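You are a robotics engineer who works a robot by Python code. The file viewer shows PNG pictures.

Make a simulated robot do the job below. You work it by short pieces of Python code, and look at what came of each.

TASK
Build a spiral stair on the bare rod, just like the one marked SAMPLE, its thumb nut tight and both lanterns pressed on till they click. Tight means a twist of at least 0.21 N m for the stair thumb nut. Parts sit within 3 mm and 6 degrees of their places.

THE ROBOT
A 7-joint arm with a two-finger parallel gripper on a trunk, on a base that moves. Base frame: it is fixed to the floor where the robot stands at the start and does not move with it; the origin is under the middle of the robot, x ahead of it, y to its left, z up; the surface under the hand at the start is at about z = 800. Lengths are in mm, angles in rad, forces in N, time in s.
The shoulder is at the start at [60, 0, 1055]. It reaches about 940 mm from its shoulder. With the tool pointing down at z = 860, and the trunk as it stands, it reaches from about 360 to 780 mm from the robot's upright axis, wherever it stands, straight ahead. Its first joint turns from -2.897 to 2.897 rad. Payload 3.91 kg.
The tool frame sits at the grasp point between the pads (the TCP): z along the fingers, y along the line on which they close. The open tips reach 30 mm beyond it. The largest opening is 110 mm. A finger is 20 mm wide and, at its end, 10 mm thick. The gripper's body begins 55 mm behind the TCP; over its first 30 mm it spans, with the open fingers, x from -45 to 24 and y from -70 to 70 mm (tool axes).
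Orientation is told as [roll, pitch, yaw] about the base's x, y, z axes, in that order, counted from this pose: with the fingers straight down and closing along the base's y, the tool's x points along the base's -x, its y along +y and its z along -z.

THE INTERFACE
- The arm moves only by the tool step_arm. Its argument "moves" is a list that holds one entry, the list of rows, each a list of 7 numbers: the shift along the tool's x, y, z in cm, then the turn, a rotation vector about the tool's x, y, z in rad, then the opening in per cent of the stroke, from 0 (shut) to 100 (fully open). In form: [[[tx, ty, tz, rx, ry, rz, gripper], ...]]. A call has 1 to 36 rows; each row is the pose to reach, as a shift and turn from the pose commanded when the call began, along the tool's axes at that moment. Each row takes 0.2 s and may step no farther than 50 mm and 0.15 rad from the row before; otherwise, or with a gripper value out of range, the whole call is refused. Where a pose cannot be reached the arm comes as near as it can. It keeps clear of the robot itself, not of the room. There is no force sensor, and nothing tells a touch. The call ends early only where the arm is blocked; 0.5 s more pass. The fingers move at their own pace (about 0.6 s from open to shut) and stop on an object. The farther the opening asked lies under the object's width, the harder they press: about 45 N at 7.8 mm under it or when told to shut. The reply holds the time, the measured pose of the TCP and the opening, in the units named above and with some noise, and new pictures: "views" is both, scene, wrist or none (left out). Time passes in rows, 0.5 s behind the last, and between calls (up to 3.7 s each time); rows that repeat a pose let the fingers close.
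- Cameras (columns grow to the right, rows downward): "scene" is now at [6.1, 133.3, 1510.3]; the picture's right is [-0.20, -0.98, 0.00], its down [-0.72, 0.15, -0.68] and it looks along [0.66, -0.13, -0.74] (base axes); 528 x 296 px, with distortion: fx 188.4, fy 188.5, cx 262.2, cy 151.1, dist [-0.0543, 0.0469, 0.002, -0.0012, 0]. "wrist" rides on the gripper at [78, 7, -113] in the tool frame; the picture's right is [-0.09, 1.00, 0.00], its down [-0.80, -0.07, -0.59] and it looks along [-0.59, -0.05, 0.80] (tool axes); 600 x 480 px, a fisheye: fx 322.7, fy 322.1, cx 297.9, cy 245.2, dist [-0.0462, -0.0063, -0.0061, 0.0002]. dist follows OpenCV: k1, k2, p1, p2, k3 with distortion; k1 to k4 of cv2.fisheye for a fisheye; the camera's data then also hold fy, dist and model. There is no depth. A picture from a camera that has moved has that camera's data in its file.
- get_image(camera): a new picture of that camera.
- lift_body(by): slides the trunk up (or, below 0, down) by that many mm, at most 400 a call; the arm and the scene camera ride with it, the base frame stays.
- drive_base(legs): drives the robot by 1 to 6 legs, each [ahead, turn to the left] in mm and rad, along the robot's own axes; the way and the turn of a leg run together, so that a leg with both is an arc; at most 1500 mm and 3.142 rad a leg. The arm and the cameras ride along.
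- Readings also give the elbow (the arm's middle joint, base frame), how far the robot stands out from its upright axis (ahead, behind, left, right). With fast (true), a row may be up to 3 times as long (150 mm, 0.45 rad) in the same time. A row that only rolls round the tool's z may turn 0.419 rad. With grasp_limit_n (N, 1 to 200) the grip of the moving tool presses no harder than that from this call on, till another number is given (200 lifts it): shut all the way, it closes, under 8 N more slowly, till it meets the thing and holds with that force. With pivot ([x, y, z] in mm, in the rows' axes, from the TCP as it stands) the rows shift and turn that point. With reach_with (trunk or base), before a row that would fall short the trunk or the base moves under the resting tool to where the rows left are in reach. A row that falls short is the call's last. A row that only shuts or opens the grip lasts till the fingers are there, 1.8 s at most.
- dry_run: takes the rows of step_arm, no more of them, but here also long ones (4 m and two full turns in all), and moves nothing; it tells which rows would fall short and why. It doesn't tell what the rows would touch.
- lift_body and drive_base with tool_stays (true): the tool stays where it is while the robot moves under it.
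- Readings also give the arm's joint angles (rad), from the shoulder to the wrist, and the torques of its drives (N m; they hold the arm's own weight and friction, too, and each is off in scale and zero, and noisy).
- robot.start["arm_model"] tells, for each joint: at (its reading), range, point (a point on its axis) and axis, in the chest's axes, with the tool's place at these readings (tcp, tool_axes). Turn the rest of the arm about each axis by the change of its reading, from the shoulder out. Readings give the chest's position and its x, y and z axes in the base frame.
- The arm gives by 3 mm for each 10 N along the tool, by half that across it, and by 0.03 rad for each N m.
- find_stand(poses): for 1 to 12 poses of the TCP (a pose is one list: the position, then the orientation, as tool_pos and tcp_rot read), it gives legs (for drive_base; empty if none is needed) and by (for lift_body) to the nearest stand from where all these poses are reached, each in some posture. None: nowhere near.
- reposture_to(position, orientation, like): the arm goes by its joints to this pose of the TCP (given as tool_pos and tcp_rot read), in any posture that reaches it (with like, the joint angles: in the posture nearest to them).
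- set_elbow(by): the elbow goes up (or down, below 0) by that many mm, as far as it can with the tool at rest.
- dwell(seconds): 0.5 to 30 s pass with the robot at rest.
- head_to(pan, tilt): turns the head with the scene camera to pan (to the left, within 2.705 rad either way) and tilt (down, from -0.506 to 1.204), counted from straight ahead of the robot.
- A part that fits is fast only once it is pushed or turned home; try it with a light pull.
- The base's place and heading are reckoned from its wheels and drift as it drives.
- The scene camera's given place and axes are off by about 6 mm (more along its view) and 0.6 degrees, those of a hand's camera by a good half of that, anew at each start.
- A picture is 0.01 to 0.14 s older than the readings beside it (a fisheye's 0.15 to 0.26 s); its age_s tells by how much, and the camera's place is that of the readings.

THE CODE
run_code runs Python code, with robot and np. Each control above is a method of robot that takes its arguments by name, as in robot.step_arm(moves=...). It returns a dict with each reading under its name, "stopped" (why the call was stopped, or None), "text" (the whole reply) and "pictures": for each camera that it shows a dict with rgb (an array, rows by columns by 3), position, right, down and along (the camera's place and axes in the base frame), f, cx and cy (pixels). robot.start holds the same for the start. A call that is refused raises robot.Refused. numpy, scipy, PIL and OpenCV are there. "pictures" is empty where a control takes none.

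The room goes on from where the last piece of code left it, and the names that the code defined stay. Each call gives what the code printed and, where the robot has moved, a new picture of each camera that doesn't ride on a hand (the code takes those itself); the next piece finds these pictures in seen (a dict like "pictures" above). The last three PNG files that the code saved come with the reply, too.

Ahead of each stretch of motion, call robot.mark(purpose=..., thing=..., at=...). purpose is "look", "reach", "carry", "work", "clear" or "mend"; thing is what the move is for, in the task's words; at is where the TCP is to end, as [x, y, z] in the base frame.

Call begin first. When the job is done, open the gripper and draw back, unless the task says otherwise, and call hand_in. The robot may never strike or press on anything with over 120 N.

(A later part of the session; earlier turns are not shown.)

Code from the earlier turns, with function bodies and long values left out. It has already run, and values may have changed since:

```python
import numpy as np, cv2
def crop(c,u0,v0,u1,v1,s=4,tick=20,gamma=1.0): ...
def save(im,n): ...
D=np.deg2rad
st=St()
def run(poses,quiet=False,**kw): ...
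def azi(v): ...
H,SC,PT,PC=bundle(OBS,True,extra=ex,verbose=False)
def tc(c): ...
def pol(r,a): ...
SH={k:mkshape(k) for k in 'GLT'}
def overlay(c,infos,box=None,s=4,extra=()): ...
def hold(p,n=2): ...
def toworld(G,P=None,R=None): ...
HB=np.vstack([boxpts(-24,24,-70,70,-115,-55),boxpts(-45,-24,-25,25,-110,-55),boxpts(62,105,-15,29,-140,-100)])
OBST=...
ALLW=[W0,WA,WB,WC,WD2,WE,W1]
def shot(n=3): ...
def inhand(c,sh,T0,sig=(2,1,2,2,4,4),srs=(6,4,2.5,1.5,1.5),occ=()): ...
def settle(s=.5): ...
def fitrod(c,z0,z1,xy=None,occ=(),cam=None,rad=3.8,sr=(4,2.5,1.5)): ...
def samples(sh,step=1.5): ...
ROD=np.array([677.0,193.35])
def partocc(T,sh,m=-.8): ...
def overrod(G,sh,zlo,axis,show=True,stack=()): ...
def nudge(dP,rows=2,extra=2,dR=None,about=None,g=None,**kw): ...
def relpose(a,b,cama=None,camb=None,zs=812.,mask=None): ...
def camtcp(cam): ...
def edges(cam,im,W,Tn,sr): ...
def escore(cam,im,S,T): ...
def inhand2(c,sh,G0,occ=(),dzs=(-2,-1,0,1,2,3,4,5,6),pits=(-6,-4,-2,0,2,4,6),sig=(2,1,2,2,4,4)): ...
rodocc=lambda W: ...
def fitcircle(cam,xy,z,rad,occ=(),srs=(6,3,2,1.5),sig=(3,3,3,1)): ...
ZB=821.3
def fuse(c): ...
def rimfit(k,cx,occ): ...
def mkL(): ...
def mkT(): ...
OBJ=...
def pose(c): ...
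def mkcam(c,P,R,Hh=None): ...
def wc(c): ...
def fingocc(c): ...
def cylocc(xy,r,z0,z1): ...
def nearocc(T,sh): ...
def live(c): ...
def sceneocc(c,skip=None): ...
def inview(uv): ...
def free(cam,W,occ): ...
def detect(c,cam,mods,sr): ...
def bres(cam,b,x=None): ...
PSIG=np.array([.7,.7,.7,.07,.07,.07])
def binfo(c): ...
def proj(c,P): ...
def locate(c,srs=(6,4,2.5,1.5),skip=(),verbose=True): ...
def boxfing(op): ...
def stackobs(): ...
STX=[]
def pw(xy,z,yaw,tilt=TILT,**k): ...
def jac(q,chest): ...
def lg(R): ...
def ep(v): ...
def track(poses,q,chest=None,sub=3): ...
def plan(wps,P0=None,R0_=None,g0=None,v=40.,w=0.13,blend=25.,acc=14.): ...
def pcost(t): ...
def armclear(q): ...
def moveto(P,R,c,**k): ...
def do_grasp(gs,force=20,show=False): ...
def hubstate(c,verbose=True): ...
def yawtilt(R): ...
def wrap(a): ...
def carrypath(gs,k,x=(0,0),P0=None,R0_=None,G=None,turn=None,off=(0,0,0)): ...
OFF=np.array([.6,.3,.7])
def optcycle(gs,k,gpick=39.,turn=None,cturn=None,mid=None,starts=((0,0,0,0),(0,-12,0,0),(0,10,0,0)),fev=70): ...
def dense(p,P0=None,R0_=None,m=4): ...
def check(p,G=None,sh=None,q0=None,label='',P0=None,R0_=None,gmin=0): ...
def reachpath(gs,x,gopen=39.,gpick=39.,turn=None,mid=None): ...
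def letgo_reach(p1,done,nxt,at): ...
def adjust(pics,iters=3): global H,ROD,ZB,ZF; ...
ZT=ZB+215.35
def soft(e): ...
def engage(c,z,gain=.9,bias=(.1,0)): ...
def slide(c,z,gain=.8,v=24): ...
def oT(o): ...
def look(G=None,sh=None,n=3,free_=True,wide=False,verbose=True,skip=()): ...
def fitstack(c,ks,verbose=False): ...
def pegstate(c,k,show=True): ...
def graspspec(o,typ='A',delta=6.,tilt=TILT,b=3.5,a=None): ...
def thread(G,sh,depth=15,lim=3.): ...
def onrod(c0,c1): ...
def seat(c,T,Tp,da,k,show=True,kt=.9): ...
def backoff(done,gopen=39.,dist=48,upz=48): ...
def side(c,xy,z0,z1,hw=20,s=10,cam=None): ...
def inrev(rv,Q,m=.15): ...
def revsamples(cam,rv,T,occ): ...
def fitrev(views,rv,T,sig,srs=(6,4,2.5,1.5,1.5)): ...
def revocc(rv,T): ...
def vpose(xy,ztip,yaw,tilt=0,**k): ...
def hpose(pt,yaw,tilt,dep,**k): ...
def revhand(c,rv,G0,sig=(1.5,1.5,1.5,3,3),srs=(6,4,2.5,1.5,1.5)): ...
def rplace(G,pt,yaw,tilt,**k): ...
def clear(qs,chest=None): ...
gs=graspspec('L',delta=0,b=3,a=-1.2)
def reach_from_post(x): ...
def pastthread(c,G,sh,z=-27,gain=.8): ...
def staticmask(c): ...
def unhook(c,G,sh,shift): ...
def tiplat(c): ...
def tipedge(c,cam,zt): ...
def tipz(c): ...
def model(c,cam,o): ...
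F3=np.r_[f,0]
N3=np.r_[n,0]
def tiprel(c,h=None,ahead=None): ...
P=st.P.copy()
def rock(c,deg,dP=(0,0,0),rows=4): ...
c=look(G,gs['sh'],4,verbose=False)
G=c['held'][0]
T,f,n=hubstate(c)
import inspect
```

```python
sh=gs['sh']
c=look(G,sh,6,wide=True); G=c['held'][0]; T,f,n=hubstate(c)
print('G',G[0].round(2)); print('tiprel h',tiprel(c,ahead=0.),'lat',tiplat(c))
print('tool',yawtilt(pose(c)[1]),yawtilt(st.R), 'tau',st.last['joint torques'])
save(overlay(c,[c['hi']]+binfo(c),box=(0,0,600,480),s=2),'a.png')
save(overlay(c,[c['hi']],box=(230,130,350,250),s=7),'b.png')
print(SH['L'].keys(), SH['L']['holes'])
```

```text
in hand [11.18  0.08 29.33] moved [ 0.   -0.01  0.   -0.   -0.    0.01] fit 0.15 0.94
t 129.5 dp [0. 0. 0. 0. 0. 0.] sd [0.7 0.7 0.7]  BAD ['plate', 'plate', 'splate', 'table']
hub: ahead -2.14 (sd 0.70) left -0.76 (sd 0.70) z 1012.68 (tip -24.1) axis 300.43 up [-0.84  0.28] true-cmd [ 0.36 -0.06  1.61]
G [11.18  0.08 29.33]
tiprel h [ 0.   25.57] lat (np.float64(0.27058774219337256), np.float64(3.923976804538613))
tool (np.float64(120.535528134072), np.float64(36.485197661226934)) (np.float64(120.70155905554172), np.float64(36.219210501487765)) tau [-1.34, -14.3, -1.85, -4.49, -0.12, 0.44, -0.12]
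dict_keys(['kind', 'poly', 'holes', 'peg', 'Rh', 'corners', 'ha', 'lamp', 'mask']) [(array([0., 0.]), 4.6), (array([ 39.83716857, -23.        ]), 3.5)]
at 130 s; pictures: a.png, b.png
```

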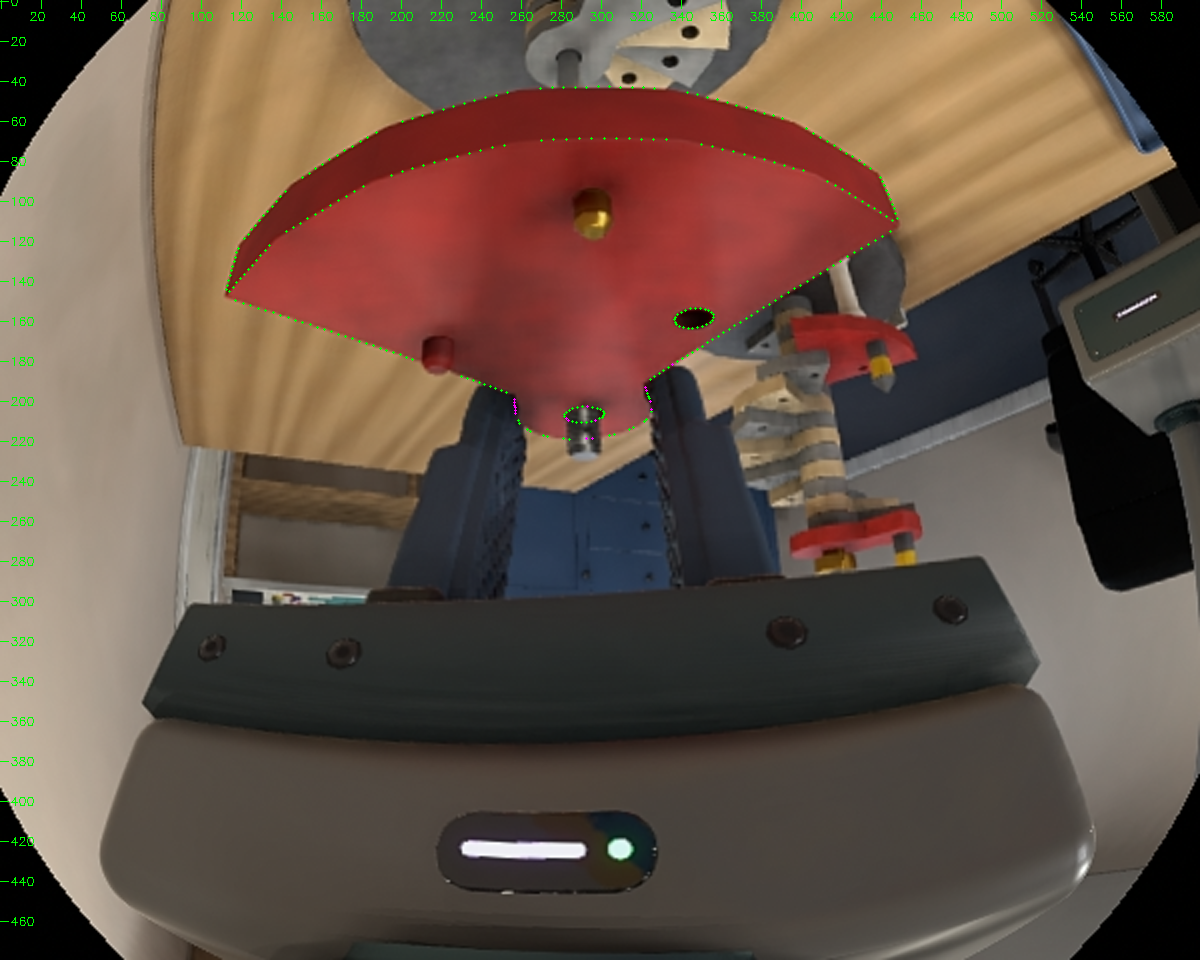

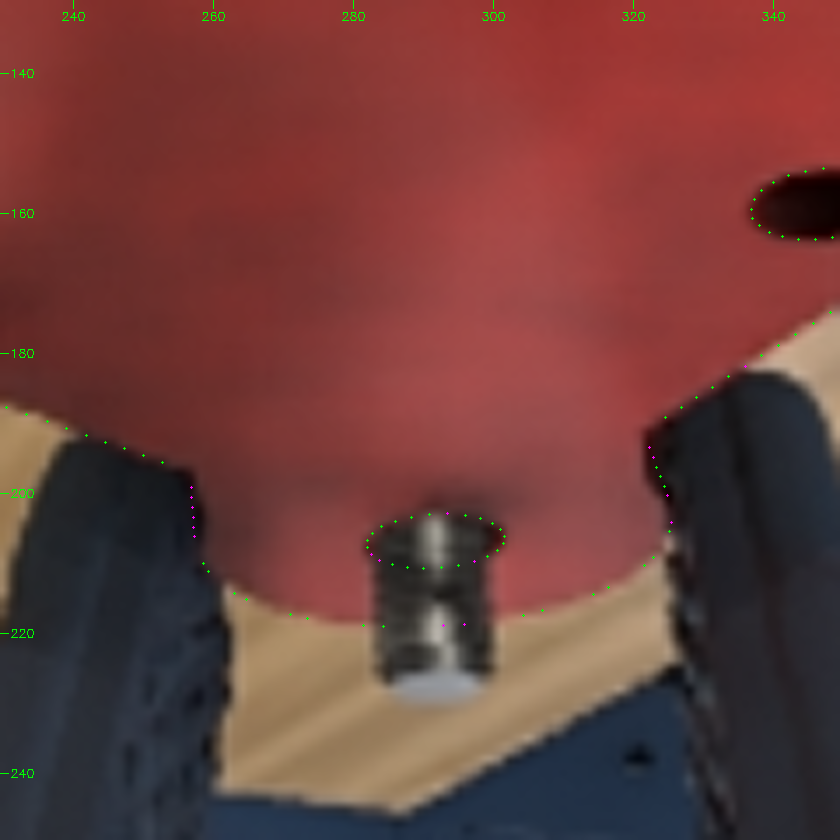

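```python
st.nut_on=True
c=look(G,sh,6); T,f,n=hubstate(c)
print('tiprel h',tiprel(c,ahead=0.),'lat',tiplat(c), 'tipz',tipz(c))
save(overlay(c,[c['hi']]+binfo(c),box=(0,0,600,320),s=2),'a.png')
```

```text
in hand [11.17  0.06 29.33] moved [-0.    0.02  0.    0.01  0.   -0.02] fit 0.15 0.94
t 129.5 dp [-2.09  1.68  2.29  0.36  0.09  0.13] sd [0.34 0.32 0.28] plate:36/0.14 splate:36/0.33 table:166/0.17 table:36/0.44  
hub: ahead 0.57 (sd 0.36) left 0.12 (sd 0.25) z 1015.02 (tip -21.7) axis 300.53 up [-0.76 -0.09] true-cmd [-1.73  1.63  3.9 ]
tiprel h [ 0.   22.27] lat (np.float64(0.24213036289968146), np.float64(3.9595295185889854)) tipz (np.float64(1037.4835176397903), np.float32(1.0))
at 130 s; pictures: a.png
```

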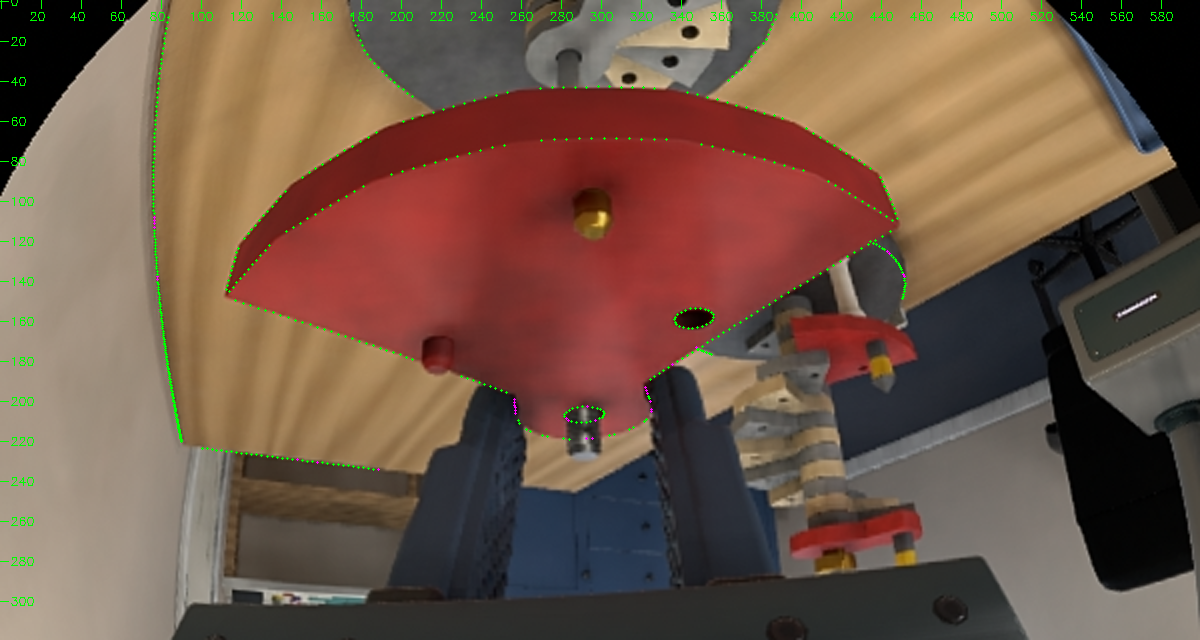

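```python
seen_t=set()
for cc in ALLW[-60:]:
    if cc['t']<108 or cc['t'] in seen_t or not cc.get('held'): continue
    seen_t.add(cc['t'])
    c_=dict(cc); c_.pop('dp',None); 
    # start from the last good correction
    c_['dp']=cc.get('dp',np.zeros(6)).copy()
    locate(c_,verbose=False,skip=tuple(o for o in OBJ if 'lev' in OBJ[o]))
    T_,f_,n_=hubstate(c_,False); P_,R_=pose(c_); Gc=c_['held'][0]
    Tc=toworld(Gc,*c_['cmd'])
    r_=[l[1] for l in st.log if abs(l[1]['t']-cc['t'])<.05]
    tq=r_[-1]['joint torques'] if r_ else None
    e=T_[0][:2]-ROD; ec=Tc[0][:2]-ROD
    upv=np.rad2deg(T_[1][:2,2])
    print('t%.1f true a%.2f l%.2f z%.1f | cmd a%.2f l%.2f z%.1f | up f%.1f n%.1f | tilt %.1f G %s'%(cc['t'],e@f_,e@n_,T_[0][2]-ZT,ec@f_,ec@n_,Tc[0][2]-ZT,upv@f_,upv@n_,yawtilt(R_)[1],Gc[0].round(1)),tq,[b['o'] for b in c_['B']].count('plate'), tiplat(c_) and round(tiplat(c_)[0],2))
```

```text
t114.2 true a-121.50 l-417.33 z-232.4 | cmd a-121.75 l-415.51 z-229.9 | up f-0.1 n0.1 | tilt 39.9 G [12.5  0.2 30.8] [-0.28, -17.56, -5.09, -5.22, 0.49, 0.3, -0.1] 1 0.43
t118.7 true a0.41 l0.41 z7.3 | cmd a-1.31 l-0.51 z7.5 | up f-0.1 n0.1 | tilt 39.7 G [12.4  0.1 30.8] [0.02, -17.87, -1.64, -6.39, 0.54, 0.68, -0.03] 2 None
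t120.3 true a0.38 l0.23 z-13.4 | cmd a-1.57 l-0.84 z-14.6 | up f-0.1 n0.1 | tilt 39.7 G [12.4  0.1 30.9] [-0.59, -17.85, -1.33, -5.84, 0.57, 0.58, -0.04] 2 None
t121.3 true a0.44 l-0.08 z-22.7 | cmd a-1.80 l-1.06 z-28.1 | up f-0.3 n0.5 | tilt 39.7 G [12.4  0.1 30.8] [-1.0, -12.4, -1.34, -3.06, -0.53, 0.4, -0.07] 2 -0.15
t122.4 true a0.51 l-0.14 z-22.9 | cmd a-2.54 l-1.03 z-28.9 | up f-0.2 n0.4 | tilt 39.8 G [12.2  0.  30.6] [-0.09, -12.07, -2.09, -3.55, -0.55, -0.11, -0.09] 2 -0.12
t123.2 true a-0.38 l-0.14 z-20.2 | cmd a-2.59 l-0.98 z-19.9 | up f0.1 n0.0 | tilt 39.7 G [12.   0.1 30.2] [-0.32, -18.54, -1.55, -5.93, 0.65, 0.51, -0.1] 2 -0.19
t124.1 true a0.26 l-0.23 z-22.6 | cmd a-2.61 l-0.95 z-28.4 | up f-0.0 n0.3 | tilt 39.8 G [12.   0.1 30.2] [0.15, -12.44, -2.07, -3.8, -0.57, 0.02, -0.08] 2 -0.26
t125.6 true a-0.25 l-0.53 z-22.5 | cmd a-3.29 l-0.80 z-27.8 | up f0.1 n0.4 | tilt 39.8 G [11.6  0.1 29.8] [-0.06, -12.41, -1.88, -3.5, -0.52, -0.11, -0.13] 2 -0.34
t126.9 true a0.02 l-0.30 z-22.3 | cmd a-1.52 l-0.38 z-24.9 | up f0.3 n0.3 | tilt 39.8 G [11.4  0.1 29.4] [-0.85, -15.02, -1.68, -4.47, -0.09, 0.89, -0.03] 2 -0.19
t128.4 true a0.52 l0.17 z-22.4 | cmd a-0.88 l-0.34 z-25.9 | up f-0.4 n0.3 | tilt 39.7 G [11.3  0.1 29.5] [-1.74, -14.12, -0.51, -4.5, 0.08, 0.81, -0.03] 2 0.27
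t129.5 true a-2.14 l-0.77 z-24.1 | cmd a-2.05 l-0.35 z-25.7 | up f0.7 n0.6 | tilt 36.5 G [11.2  0.1 29.3] [-1.34, -14.3, -1.85, -4.49, -0.12, 0.44, -0.12] 0 0.26
at 130 s; pictures: none, as the robot has not moved
```

```python
seen_t=set()
for cc in ALLW:
    if cc['t']>108 or cc['t'] in seen_t or not cc.get('held') or 'cov' not in cc or cc['held'][1].get('kind')!='G' and cc['held'][1].get('kind')!='B': continue
    T_=toworld(cc['held'][0],*pose(cc))
    if np.linalg.norm(T_[0][:2]-ROD)>6: continue
    seen_t.add(cc['t'])
    c_=cc
    T_,f_,n_=hubstate(c_,False); P_,R_=pose(c_); Gc=c_['held'][0]
    Tc=toworld(Gc,*c_['cmd'])
    r_=[l[1] for l in st.log if abs(l[1]['t']-cc['t'])<.05]
    tq=r_[-1]['joint torques'] if r_ else None
    e=T_[0][:2]-ROD; ec=Tc[0][:2]-ROD
    upv=np.rad2deg(T_[1][:2,2])
    try: tl=tiplat(c_) if -40<T_[0][2]-ZT<-14 else None
    except Exception: tl=None
    print('t%.1f yaw %.0f true a%.2f l%.2f z%.1f | cmd a%.2f l%.2f z%.1f | up f%.1f n%.1f | G %s'%(cc['t'],yawtilt(R_)[0],e@f_,e@n_,T_[0][2]-ZT,ec@f_,ec@n_,Tc[0][2]-ZT,upv@f_,upv@n_,Gc[0].round(1)),tq and tq[:3],np.sqrt(np.diag(c_['cov']))[:3].round(2), tl and round(tl[0],2))
```

```text
t25.4 yaw -39 true a0.82 l1.25 z5.8 | cmd a0.59 l0.62 z5.2 | up f-0.0 n-0.2 | G [10.9  0.1 30.2] [-0.36, -14.84, -2.41] [0.24 0.18 0.23] None
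t26.3 yaw -39 true a0.36 l-0.26 z3.2 | cmd a0.28 l-0.89 z2.5 | up f-0.0 n-0.2 | G [10.9  0.1 30.2] [-0.03, -14.48, -2.42] [0.24 0.18 0.23] None
t27.4 yaw -39 true a0.29 l-0.70 z-3.0 | cmd a0.51 l-0.78 z-3.7 | up f-0.0 n-0.1 | G [10.8  0.1 30.2] [-0.31, -13.84, -2.59] [0.24 0.18 0.22] None
t30.1 yaw -39 true a0.49 l0.08 z-182.7 | cmd a1.07 l-0.30 z-182.1 | up f0.3 n0.2 | G [ 7.9  0.  27. ] [0.69, -15.62, -4.78] [0.1  0.09 0.09] None
t31.4 yaw -39 true a0.43 l0.11 z-210.8 | cmd a1.04 l-0.26 z-212.0 | up f0.3 n0.4 | G [ 7.9  0.  27. ] [-0.49, -14.88, -4.16] [0.07 0.07 0.08] None
t42.9 yaw -14 true a0.86 l0.34 z5.7 | cmd a0.23 l0.22 z5.3 | up f-0.2 n-0.0 | G [12.3  0.  32.9] [0.19, -12.64, -0.62] [0.33 0.12 0.28] None
t44.2 yaw -14 true a-0.34 l0.09 z-3.5 | cmd a-0.56 l-0.18 z-4.8 | up f-0.0 n0.0 | G [12.3  0.  32.9] [-0.18, -12.61, -1.07] [0.32 0.11 0.26] None
t45.2 yaw -14 true a0.47 l0.44 z-15.1 | cmd a-0.12 l-0.34 z-16.4 | up f0.0 n0.2 | G [12.3 -0.  33. ] [-0.68, -13.09, -1.59] [0.31 0.1  0.13] None
t46.6 yaw -14 true a-0.30 l-0.62 z-29.2 | cmd a-0.67 l-0.81 z-30.3 | up f0.1 n-0.1 | G [12.4  0.1 32.8] [0.28, -12.78, -1.44] [0.31 0.1  0.1 ] -0.53
t48.8 yaw -14 true a0.21 l-0.16 z-176.2 | cmd a-0.29 l-0.60 z-177.5 | up f0.3 n0.4 | G [12.3 -0.  33. ] [-0.58, -14.3, -4.94] [0.1  0.05 0.09] None
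t50.1 yaw -14 true a0.32 l-0.34 z-203.3 | cmd a-0.11 l-0.55 z-204.5 | up f-0.2 n0.1 | G [12.2  0.  33.1] [-0.85, -13.18, -4.69] [0.09 0.04 0.07] None
t59.8 yaw 23 true a0.23 l1.16 z4.6 | cmd a-0.12 l-0.00 z4.0 | up f-0.1 n-0.2 | G [12.5  0.1 32.3] [-0.3, -11.24, -7.14] [0.3  0.11 0.22] None
t61.0 yaw 23 true a-0.01 l0.71 z-5.1 | cmd a-0.20 l-0.86 z-6.6 | up f-0.0 n-0.1 | G [12.5  0.1 32.4] [-0.61, -11.32, -6.35] [0.3  0.11 0.22] None
t63.6 yaw 23 true a-0.04 l-0.35 z-162.3 | cmd a-0.17 l-1.59 z-163.1 | up f1.0 n0.2 | G [10.8 -0.1 30.2] [-0.31, -13.71, -6.73] [0.11 0.07 0.09] None
t64.9 yaw 23 true a-0.16 l-0.44 z-190.8 | cmd a-0.35 l-1.64 z-191.9 | up f1.1 n0.3 | G [10.9 -0.1 30.1] [-0.41, -12.44, -6.31] [0.08 0.06 0.06] None
t73.4 yaw 27 true a0.09 l1.27 z4.3 | cmd a-0.85 l-0.49 z4.0 | up f0.3 n0.3 | G [11.2  0.1 31.4] [-0.43, -11.77, -5.71] [0.3  0.13 0.23] None
t75.1 yaw 27 true a-0.14 l-0.12 z-17.3 | cmd a-0.84 l-1.51 z-16.2 | up f0.5 n0.1 | G [11.3  0.3 31.4] [-0.2, -12.03, -5.25] [0.25 0.12 0.1 ] -0.39
t77.4 yaw 27 true a-0.22 l-0.40 z-152.6 | cmd a-0.55 l-1.43 z-151.3 | up f0.5 n0.3 | G [11.2  0.2 31.5] [-0.32, -14.17, -4.82] [0.18 0.09 0.11] None
t78.6 yaw 27 true a-0.06 l-0.47 z-177.6 | cmd a-0.40 l-1.24 z-178.0 | up f0.4 n0.2 | G [11.2  0.2 31.5] [-0.09, -11.91, -4.41] [0.15 0.08 0.1 ] None
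t79.3 yaw 27 true a-0.02 l-0.51 z-178.0 | cmd a-0.38 l-1.27 z-180.0 | up f0.4 n0.1 | G [11.1  0.2 31.5] [-0.33, -12.35, -4.7] [0.14 0.08 0.1 ] None
t88.3 yaw 56 true a0.08 l0.31 z5.5 | cmd a-1.00 l-0.54 z4.3 | up f-0.1 n0.3 | G [13.3  0.3 31.8] [-0.59, -12.55, -3.77] [0.23 0.24 0.37] None
t89.9 yaw 56 true a1.40 l0.42 z-16.5 | cmd a-0.83 l-0.93 z-17.1 | up f-0.2 n0.3 | G [13.3  0.2 32. ] [-0.44, -13.58, -4.26] [0.25 0.26 0.15] 0.73
t92.3 yaw 56 true a-0.43 l0.37 z-137.2 | cmd a-1.39 l-1.23 z-137.8 | up f2.0 n-0.6 | G [ 9.9  0.3 27.7] [-0.23, -14.47, -3.63] [0.15 0.17 0.11] None
t94.0 yaw 57 true a-0.18 l-0.41 z-163.9 | cmd a-1.06 l-1.61 z-165.1 | up f-2.3 n1.1 | G [ 9.8  0.4 27.8] [0.16, -13.87, -3.02] [0.12 0.14 0.09] None
at 130 s; pictures: none, as the robot has not moved
```

```python
seen_t=set()
for cc in ALLW[::-1]:
    if cc['t']<120 or cc['t'] in seen_t or not cc.get('held') or 'cov' not in cc: continue
    seen_t.add(cc['t'])
    c_=dict(cc)
    if cc['t']>129: c_=c
    G_,i=inhand(c_,sh,c_['held'][0],srs=(2,1.5,1.2)); c_=dict(c_); c_['held']=(G_,sh)
    P_,R_=pose(c_); up=R_.T@[0,0,1.]
    # tip centre against the hub's own frame
    cam=tc(c_); d=G_[0]+G_[1][:,2]*22.3-cam['position']; el=np.rad2deg(np.arcsin(-d@up/np.linalg.norm(d)))
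    try: print(cc['t'],'h|a=0',tiprel(c_,ahead=0.),'a|h=22.4',tiprel(c_,h=22.4),'lat',tiplat(c_) and np.round(tiplat(c_),2),'elev %.1f'%el,'pitch in hand %.2f'%np.rad2deg(np.arctan2(G_[1][0,2],-G_[1][2,2])),G_[0].round(2))
    except Exception as e: print(cc['t'],e)
print(H, PSIG)
```

```text
129.5 h|a=0 [ 0.   22.27] a|h=22.4 [ 0.37 22.4 ] lat [0.25 3.96] elev 19.7 pitch in hand -37.16 [11.18  0.07 29.33]
128.4 h|a=0 [ 0.   22.33] a|h=22.4 [ 0.23 22.4 ] lat [0.27 3.9 ] elev 16.9 pitch in hand -39.25 [11.34  0.08 29.46]
126.9 h|a=0 [ 0.   22.44] a|h=22.4 [-0.13 22.4 ] lat [-0.19  3.82] elev 16.8 pitch in hand -40.09 [11.39  0.14 29.45]
125.6 h|a=0 [ 0.   22.43] a|h=22.4 [-0.08 22.4 ] lat [-0.35  3.85] elev 17.0 pitch in hand -39.95 [11.63  0.06 29.77]
124.1 h|a=0 [ 0.   22.52] a|h=22.4 [-0.37 22.4 ] lat [-0.26  3.82] elev 17.1 pitch in hand -39.80 [11.97  0.12 30.17]
123.2 h|a=0 [ 0.   20.94] a|h=22.4 [ 1.07 22.4 ] lat [-0.19  3.84] elev 17.2 pitch in hand -39.82 [11.98  0.1  30.19]
122.4 h|a=0 [ 0.   23.71] a|h=22.4 [-0.44 22.4 ] lat [-0.11  3.74] elev 17.2 pitch in hand -39.63 [12.26  0.06 30.6 ]
121.3 h|a=0 [ 0.   22.26] a|h=22.4 [ 0.43 22.4 ] lat [-0.13  3.78] elev 17.6 pitch in hand -39.42 [12.38  0.08 30.83]
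120.3 h|a=0 [ 0.   13.38] a|h=22.4 [ 2.69 22.4 ] lat None elev 17.5 pitch in hand -39.62 [12.45  0.13 30.86]
[ 2.15838231 -0.63484419  1.92681926 -0.00287633 -0.00030893  0.00214284] [0.7  0.7  0.7  0.07 0.07 0.07]
at 130 s; pictures: none, as the robot has not moved
```

```python
T,f,n=hubstate(c,False); F3=np.r_[f,0]; N3=np.r_[n,0]
piv=toworld(G,st.P,st.R)[0]+[0,0,6]; P0,R0c=st.P.copy(),st.R.copy()
def cmdpose(k,a,z,l=0):
    Q=ep(N3*D(-3.3*k)); return (piv+Q@(P0-piv)+a*F3+l*N3+[0,0,z],Q@R0c,st.g)
p=[cmdpose(*v) for v in [(.3,-.5,4.5),(.7,-1.5,6.2),(1,-2.4,6),(1,-2.4,4),(1,-2.4,2.3),(1,-1.9,2.2),(1,-1.4,2.1),(1,-.9,2.0),(1,-.4,1.8),(1,-.2,0),(1,-.2,-2),(1,-.2,-2)]]
print(yawtilt(p[-1][1]))
robot.mark(purpose='work',thing='wide landing',at=p[-1][0].tolist())
run(p,quiet=True)
c1=look(G,sh,5); T,f,n=hubstate(c1); print('tau',st.last['joint torques']); print('h|a=0',tiprel(c1,ahead=0.),'lat',tiplat(c1), 'cmd z',toworld(c1['held'][0],st.P,st.R)[0][2]-ZT)
save(overlay(c1,[c1['hi']],box=(230,140,350,260),s=6),'b.png')
```

```text
(np.float64(120.70528501468058), np.float64(39.51920062667729))
in hand [11.1   0.1  29.31] moved [-0.05 -0.02  0.06 -0.01  0.58  0.06] fit 0.16 0.93
t 132.0 dp [-1.21  1.14  0.88  0.    0.04  0.09] sd [0.27 0.3  0.28] plate:38/0.16 plate:12/0.14 splate:27/0.29 table:163/0.16 table:38/0.14  
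hub: ahead -0.35 (sd 0.35) left 0.04 (sd 0.17) z 1010.74 (tip -26.0) axis 300.63 up [ 1.09 -2.58] true-cmd [-1.13  1.18  1.67]
tau [-0.65, -17.3, -1.45, -6.09, 0.35, 1.27, 0.01]
h|a=0 [ 0.  26.4] lat (np.float64(0.149578052074131), np.float64(3.791319083628712)) cmd z -27.6353492773095
at 132 s; pictures: scene, b.png
```

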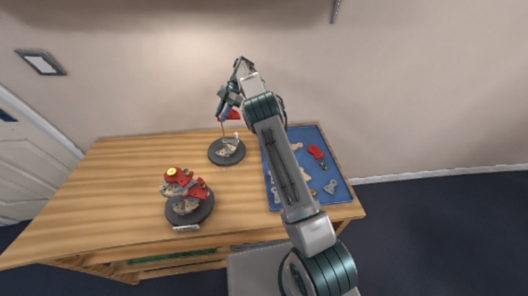

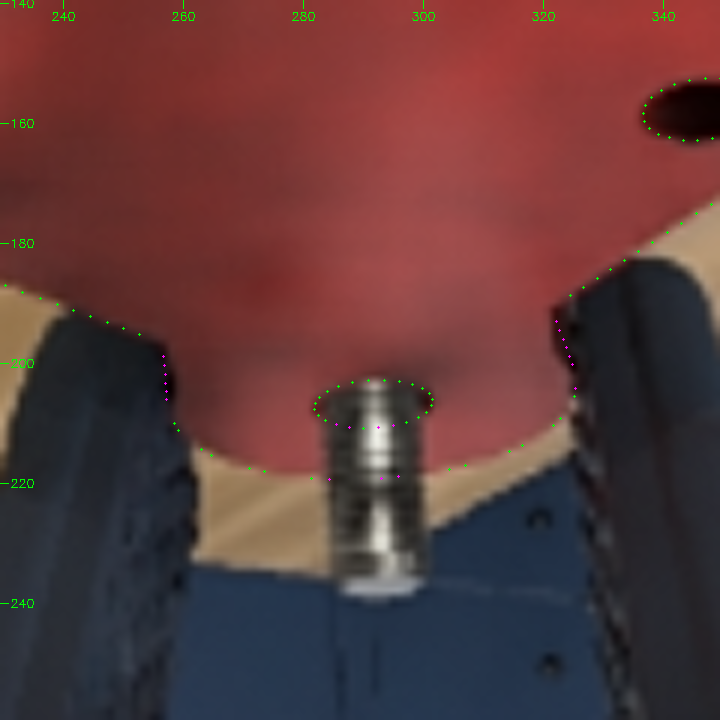

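```python
c=c1; G=c['held'][0]; T,f,n=hubstate(c,False)
piv=toworld(G,st.P,st.R)[0]+[0,0,3]; Q=ep(N3*D(.9)); P1=piv+Q@(st.P-piv)+.3*F3; R1=Q@st.R
dz=ZB+60+27-T[0][2]
p=hold(plan([dict(P=P1+[0,0,-11],R=R1,v=6,b=2),dict(P=P1+[0,0,dz],v=22)],acc=8),1)
check(p,G,sh,label='slide')
# gripper body against the rod at the end
for tl in (p[-1],):
    Q_=HB@tl[1].T+tl[0]+(pose(c)[0]-st.P)+[0,0,-27]; m=Q_[:,2]<ZT+3; print('body-rod',(np.linalg.norm(Q_[m,:2]-ROD,axis=1)-4).min())
```

```text
slide 10 rows; end q [-0.24  1.11 -0.32  0.88  0.87  1.59 -2.24] max step 0.03 ik err 0.0 limit margin 0.26 (j6) {'arm-wall': (42, 0), 'wrist-rod': (42, 9), 'wrist-wall': (57, 0)}
     fing-rod 11 11 11 11 11 11 11 11 11 11
     fing-stack . . . 90 70 50 32 22 19 19
     body-rod 59 54 48 37 22 7 6 6 6 6
     held-rod 10 10 10 10 10 10 10 10 10 10
     held-stack . . . 89 69 49 31 21 18 18
body-rod 4.808108153174862
at 132 s; pictures: none, as the robot has not moved
```

```python
robot.mark(purpose='carry',thing='wide landing',at=(p[-1][0]+[0,0,-25]).tolist())
run(p,quiet=True)
c=look(G,sh,4); G=c['held'][0]; print('tau',st.last['joint torques'])
T,Tp,da=pegstate(c,6)
save(crop(c,(0,0,600,480),2) if False else overlay(c,[c['hi']],box=(0,0,600,480),s=2),'b.png')
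```

```text
in hand [11.1   0.13 29.32] moved [-0.01 -0.03 -0.01  0.01  0.03 -0.01] fit 0.15 0.96
t 134.1 dp [-0.86  1.16  1.14  0.    0.03  0.05] sd [0.14 0.25 0.23] plate:35/0.30 plate:34/0.19 splate:67/0.38 table:168/0.18 table:34/0.18  
tau [-1.23, -17.94, -1.55, -6.27, 0.69, 0.15, -0.08]
hub: ahead -0.73 (sd 0.27) left -0.39 (sd 0.05) z 908.54 (tip -128.2) axis 300.69 up [ 0.89 -1.96] true-cmd [-0.28  0.8   1.8 ]
s5 P [676.02 193.56 870.5 ] axis 256.87 up [-1.56 -3.52] dz 1.12 dang 1.07 18 1.0
s4 P [675.63 193.56 858.46] axis 227.06 up [-2.71 -3.13] dz 1.08 dang 1.26 7 1.0
peg-hole: turn 0.13 deg, radial 0.87, gap 26.0 nominal turn 0.11 peg base z -1.70
at 134 s; pictures: scene, a.png, b.png
```

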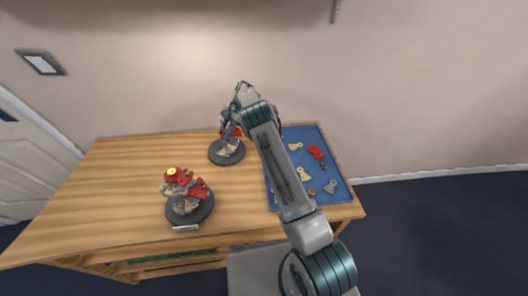

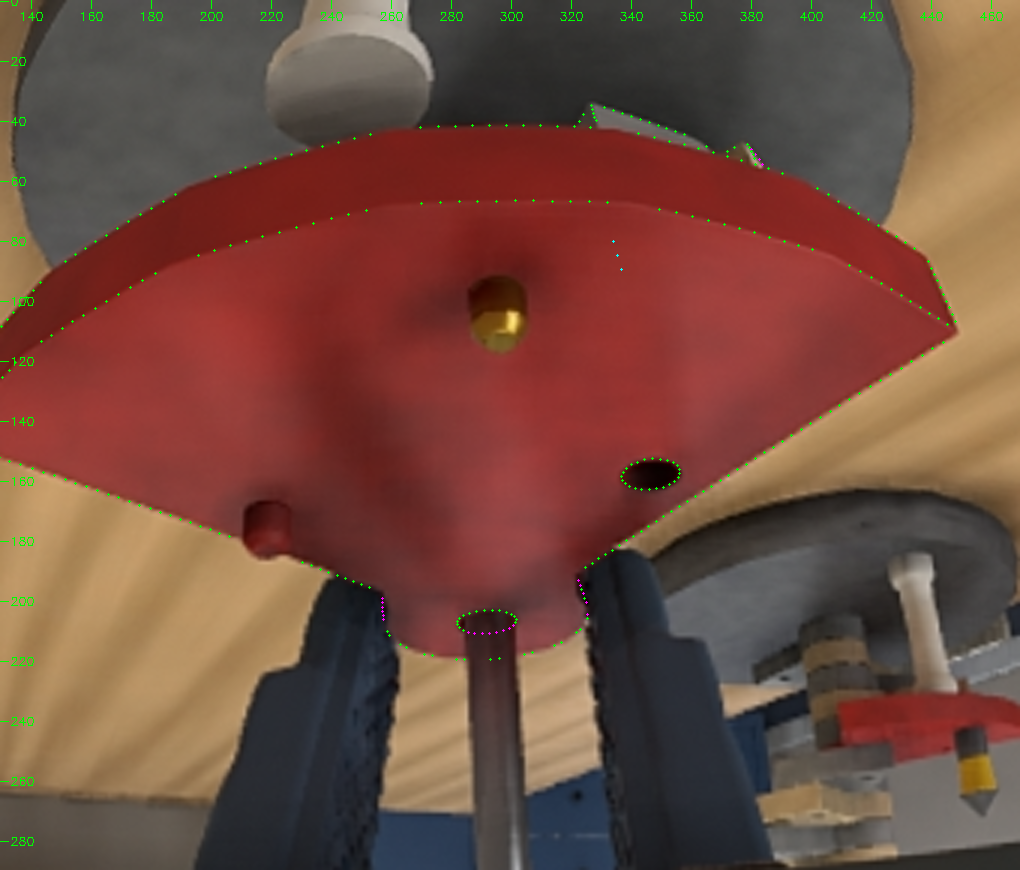

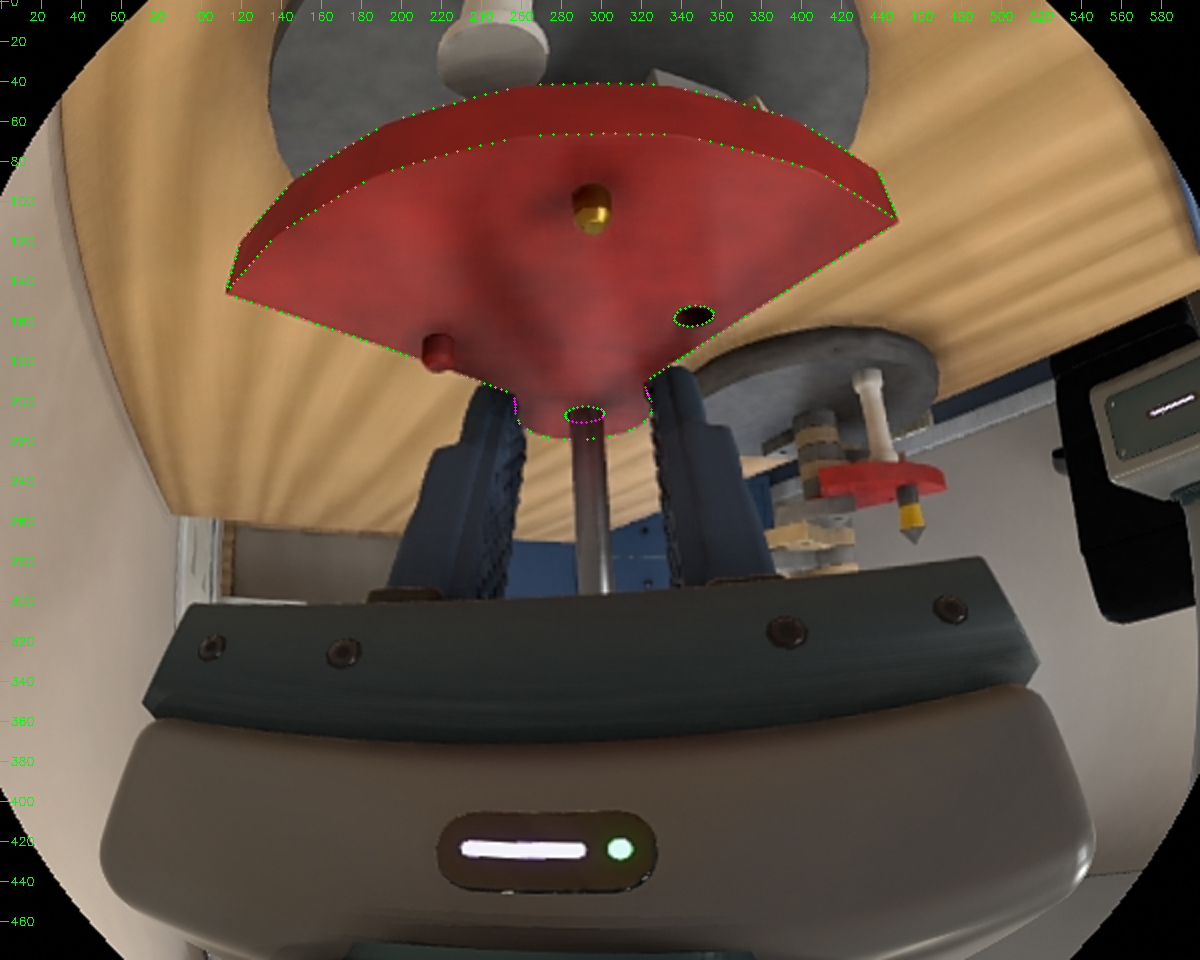

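```python
T,f,n=hubstate(c,False); e=.15*F3+.2*N3; dz=ZB+62.0-T[0][2]
p=hold(plan([dict(P=st.P+e+[0,0,dz+9],v=14,b=2),dict(P=st.P+e+[0,0,dz],v=4.5)],acc=8),1)
robot.mark(purpose='carry',thing='wide landing',at=p[-1][0].tolist())
run(p,quiet=True)
c2=look(G,sh,4,free_=False); T2,f,n=hubstate(c2); print('tau',st.last['joint torques'], 'z rel',T2[0][2]-ZB-60)
for nm,loc in (('hole',np.r_[sh['holes'][1][0],0]),('post',np.r_[pol(75,6),0]),('rim',np.r_[pol(84,6),0])): print(nm,(T2[0]+T2[1]@loc-[0,0,ZB+60]).round(2))
save(overlay(c2,[c2['hi']],box=(0,0,600,320),s=2),'b.png')
save(overlay(c2,[],box=(310,130,380,190),s=12),'a.png')
```

```text
in hand [11.16  0.08 29.19] moved [ 0.13  0.05  0.08 -0.02 -2.05 -0.01] fit 0.15 0.95
t 135.6 dp [-1.14  1.55 -0.31  0.1   0.04  0.06] sd [0.1  0.18 0.22] plate:40/0.37 plate:34/0.18 splate:60/0.22 table:169/0.12 table:31/0.14  
hub: ahead -0.68 (sd 0.18) left 0.22 (sd 0.06) z 882.55 (tip -154.2) axis 300.61 up [-0.37 -0.23] true-cmd [-0.82  0.57  0.91]
tau [-0.93, -15.66, -1.57, -4.54, 0.07, 0.88, -0.06] z rel 1.1663182972104096
hole [676.42 147.35   0.98]
post [720.66 133.15   1.21]
rim [726.02 125.92   1.21]
at 136 s; pictures: scene, b.png, a.png
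```

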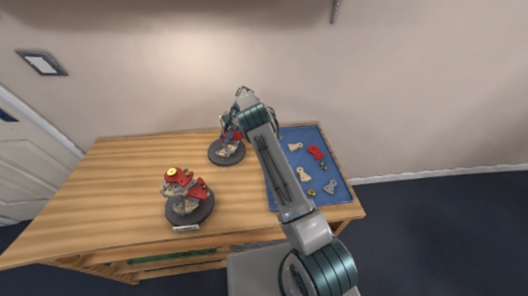

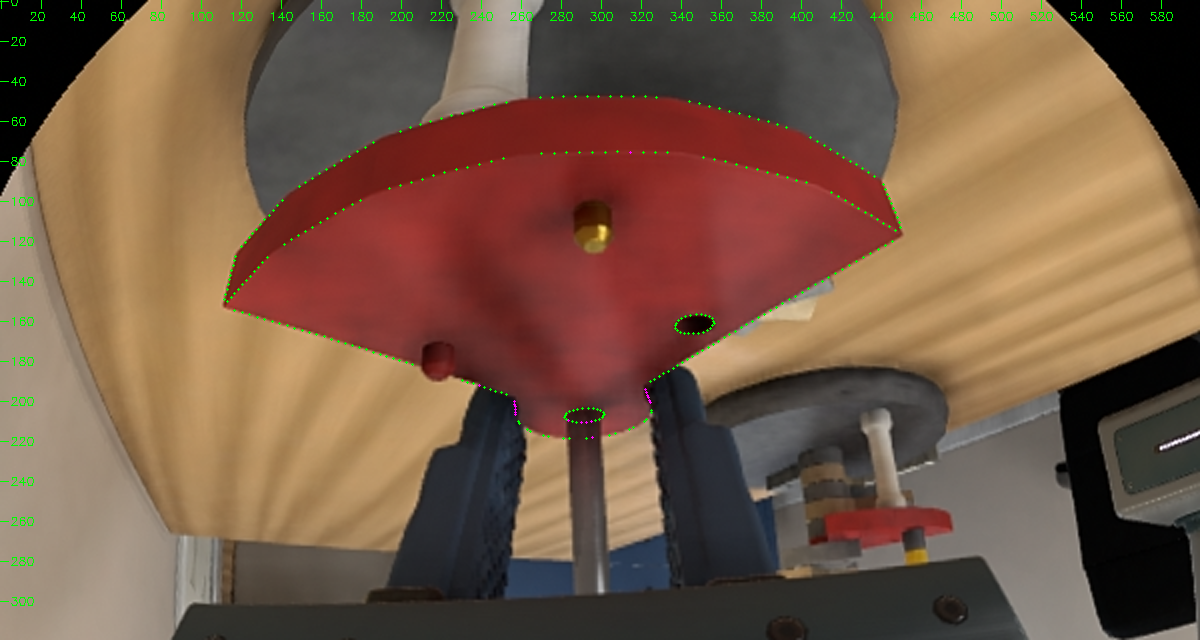

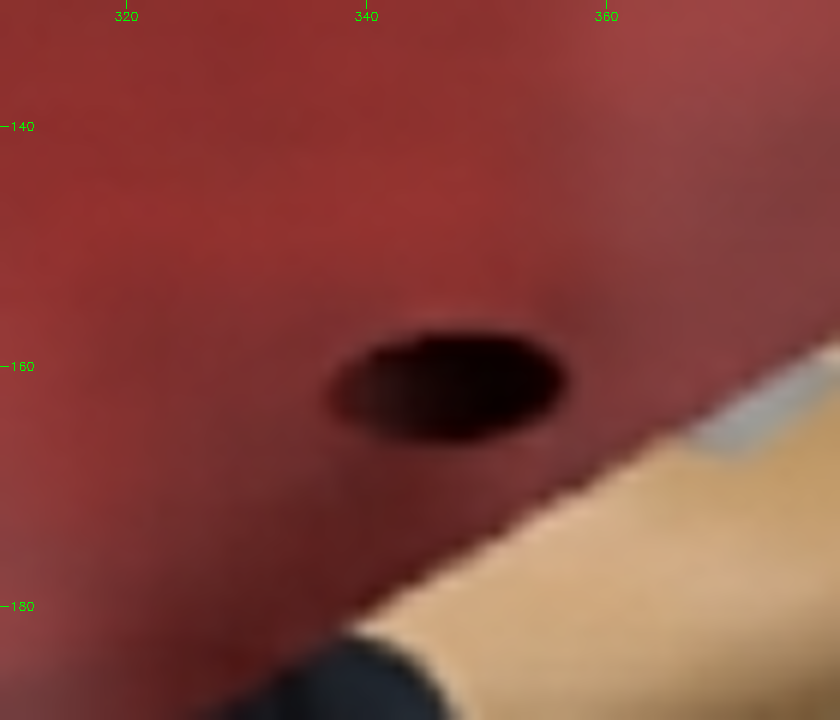

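```python
OBJ['s6']=dict(sh='L',x=np.r_[T2[0][:2]+.4*f,ZB+61.1,azi(T2[1][:,0])%360],tray=False,t0=st.last['t']+.1,t1=1e9,lev=5,up=np.rad2deg(T2[1][:2,2]))
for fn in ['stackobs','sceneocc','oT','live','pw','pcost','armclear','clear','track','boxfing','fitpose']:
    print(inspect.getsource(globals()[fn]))
print({k:(v['x'].round(1).tolist(),v.get('t1')) for k,v in OBJ.items()})
print(OFF,STX,OBST)
for k in 'GLT': print(k,SH[k]['poly'].round(1).tolist(),SH[k]['holes'],SH[k].get('peg'),SH[k].get('lamp'))
```

```text
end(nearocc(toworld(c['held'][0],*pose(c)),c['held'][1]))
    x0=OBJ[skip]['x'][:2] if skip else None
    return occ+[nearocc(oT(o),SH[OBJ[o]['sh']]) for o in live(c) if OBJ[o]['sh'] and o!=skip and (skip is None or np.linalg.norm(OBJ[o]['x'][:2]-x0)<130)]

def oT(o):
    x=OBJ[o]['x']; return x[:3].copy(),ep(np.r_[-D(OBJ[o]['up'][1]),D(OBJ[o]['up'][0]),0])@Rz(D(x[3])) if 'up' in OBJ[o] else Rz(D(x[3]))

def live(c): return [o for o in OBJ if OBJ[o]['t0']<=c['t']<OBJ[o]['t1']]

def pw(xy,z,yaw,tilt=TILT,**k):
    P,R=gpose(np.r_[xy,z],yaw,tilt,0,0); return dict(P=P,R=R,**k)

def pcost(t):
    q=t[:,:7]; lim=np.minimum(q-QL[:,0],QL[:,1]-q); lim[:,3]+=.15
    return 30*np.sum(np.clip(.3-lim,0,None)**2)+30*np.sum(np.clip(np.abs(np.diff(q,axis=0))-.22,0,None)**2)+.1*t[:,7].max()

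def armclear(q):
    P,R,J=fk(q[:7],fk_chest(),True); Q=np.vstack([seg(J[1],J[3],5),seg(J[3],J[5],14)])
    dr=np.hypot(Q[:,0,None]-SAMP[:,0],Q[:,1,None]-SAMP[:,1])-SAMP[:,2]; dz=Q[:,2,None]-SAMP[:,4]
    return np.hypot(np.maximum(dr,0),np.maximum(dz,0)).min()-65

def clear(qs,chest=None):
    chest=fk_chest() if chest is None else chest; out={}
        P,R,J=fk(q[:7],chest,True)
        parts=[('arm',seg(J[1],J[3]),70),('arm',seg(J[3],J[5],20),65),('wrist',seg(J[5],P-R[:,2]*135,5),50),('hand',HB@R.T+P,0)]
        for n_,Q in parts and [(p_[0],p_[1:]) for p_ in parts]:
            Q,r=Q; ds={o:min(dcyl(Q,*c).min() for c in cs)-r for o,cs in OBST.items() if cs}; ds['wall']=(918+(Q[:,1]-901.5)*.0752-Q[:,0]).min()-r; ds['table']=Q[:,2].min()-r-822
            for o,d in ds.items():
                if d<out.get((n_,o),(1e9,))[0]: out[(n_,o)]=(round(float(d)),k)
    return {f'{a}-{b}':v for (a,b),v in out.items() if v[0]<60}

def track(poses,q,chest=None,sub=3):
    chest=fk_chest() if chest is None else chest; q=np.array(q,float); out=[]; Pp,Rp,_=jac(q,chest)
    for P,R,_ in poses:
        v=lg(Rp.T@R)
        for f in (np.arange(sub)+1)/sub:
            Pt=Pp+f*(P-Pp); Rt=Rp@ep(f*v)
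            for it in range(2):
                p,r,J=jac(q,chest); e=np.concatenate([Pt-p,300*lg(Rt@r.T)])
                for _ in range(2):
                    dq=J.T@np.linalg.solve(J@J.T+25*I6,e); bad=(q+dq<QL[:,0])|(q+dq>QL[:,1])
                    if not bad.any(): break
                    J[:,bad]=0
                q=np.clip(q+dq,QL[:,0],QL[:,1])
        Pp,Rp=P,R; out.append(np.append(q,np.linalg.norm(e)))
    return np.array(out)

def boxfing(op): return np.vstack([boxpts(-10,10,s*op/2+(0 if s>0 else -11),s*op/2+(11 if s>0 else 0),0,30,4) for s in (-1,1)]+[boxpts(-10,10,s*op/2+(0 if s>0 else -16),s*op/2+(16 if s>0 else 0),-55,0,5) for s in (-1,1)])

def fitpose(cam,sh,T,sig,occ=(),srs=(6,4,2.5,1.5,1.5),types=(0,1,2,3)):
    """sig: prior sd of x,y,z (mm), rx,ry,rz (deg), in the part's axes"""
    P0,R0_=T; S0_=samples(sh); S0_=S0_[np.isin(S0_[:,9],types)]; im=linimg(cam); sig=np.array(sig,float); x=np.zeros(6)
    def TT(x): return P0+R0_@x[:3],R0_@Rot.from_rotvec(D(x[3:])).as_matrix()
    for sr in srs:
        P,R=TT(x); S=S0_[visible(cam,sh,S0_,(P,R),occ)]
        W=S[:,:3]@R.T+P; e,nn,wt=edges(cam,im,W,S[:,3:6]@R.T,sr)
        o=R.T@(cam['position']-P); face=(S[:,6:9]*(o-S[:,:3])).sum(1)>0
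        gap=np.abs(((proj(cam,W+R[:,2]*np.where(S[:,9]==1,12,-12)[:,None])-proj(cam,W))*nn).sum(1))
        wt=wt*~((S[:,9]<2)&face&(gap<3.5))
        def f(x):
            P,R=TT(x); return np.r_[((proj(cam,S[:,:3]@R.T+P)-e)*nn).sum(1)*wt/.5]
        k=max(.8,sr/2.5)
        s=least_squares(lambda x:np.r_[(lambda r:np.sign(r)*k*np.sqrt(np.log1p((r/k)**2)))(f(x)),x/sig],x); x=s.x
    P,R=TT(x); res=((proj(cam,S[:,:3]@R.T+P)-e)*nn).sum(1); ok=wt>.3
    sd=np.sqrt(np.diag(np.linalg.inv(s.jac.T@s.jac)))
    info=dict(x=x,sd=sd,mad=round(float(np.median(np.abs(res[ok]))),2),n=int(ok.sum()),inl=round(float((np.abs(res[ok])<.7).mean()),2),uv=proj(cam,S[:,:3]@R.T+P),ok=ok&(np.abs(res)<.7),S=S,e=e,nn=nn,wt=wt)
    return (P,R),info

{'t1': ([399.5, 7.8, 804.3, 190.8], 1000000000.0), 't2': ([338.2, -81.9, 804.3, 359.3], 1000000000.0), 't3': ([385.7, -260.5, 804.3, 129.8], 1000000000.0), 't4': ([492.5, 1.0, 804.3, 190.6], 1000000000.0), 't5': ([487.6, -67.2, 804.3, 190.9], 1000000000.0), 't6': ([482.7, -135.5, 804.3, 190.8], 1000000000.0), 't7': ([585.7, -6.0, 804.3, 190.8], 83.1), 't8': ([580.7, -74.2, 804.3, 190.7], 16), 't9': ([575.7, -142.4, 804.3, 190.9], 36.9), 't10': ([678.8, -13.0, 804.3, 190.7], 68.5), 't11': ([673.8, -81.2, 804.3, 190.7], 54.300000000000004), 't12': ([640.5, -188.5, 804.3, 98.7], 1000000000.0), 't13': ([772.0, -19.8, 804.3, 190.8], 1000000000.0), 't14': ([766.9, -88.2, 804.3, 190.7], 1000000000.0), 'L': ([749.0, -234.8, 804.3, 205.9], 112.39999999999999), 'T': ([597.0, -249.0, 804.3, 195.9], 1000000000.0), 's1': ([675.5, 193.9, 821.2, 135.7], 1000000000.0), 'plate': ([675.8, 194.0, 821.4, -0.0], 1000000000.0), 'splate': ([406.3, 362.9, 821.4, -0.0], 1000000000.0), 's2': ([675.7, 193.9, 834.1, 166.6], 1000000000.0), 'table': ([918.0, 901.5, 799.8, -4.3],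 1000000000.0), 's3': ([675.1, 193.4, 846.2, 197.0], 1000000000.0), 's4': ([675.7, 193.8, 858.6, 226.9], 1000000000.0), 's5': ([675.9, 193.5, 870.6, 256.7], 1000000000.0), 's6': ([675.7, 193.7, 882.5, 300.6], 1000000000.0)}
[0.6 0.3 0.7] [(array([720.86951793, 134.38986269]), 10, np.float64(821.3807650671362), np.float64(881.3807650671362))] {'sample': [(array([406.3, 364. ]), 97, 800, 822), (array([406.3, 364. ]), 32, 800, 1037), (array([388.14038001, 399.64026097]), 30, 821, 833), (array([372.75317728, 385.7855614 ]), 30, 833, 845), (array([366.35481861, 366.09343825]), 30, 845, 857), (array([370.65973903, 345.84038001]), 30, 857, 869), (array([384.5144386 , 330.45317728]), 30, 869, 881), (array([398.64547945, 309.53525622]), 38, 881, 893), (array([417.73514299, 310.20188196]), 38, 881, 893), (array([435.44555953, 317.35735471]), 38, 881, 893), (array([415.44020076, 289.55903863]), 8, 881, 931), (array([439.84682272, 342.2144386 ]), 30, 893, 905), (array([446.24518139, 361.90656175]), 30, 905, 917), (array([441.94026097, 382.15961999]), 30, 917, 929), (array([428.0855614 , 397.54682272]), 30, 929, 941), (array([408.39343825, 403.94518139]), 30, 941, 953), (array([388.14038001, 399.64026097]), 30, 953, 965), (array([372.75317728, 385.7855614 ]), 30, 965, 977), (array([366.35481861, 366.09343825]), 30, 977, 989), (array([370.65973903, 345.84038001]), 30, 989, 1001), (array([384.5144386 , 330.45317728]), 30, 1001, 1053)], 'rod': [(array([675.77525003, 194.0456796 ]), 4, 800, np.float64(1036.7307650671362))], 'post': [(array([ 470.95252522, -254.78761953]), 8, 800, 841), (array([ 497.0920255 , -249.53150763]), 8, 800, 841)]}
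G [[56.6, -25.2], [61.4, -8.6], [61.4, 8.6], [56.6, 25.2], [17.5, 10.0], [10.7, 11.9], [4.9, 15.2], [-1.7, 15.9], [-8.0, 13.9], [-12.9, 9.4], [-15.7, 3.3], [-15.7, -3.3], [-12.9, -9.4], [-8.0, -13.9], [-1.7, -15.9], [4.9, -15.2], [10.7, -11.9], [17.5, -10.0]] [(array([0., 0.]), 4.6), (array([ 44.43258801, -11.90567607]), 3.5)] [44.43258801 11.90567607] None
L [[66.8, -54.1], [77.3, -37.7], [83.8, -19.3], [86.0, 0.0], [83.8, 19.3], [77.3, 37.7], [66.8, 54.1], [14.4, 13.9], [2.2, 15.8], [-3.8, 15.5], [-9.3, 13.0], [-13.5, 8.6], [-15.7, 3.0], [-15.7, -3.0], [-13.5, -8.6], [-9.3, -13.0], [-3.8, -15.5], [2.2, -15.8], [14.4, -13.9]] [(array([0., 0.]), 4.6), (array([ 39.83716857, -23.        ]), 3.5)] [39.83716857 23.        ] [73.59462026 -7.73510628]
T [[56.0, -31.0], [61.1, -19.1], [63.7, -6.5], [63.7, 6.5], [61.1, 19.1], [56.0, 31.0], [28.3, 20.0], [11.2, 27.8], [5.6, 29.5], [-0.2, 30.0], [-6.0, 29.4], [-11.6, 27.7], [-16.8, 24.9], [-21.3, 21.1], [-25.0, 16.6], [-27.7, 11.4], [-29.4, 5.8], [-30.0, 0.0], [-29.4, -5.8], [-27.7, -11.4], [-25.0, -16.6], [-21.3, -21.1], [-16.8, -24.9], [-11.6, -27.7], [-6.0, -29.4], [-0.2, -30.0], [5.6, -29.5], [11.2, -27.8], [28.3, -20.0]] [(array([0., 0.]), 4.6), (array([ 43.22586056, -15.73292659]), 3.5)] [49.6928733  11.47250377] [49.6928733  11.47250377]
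at 136 s; pictures: none, as the robot has not moved
```

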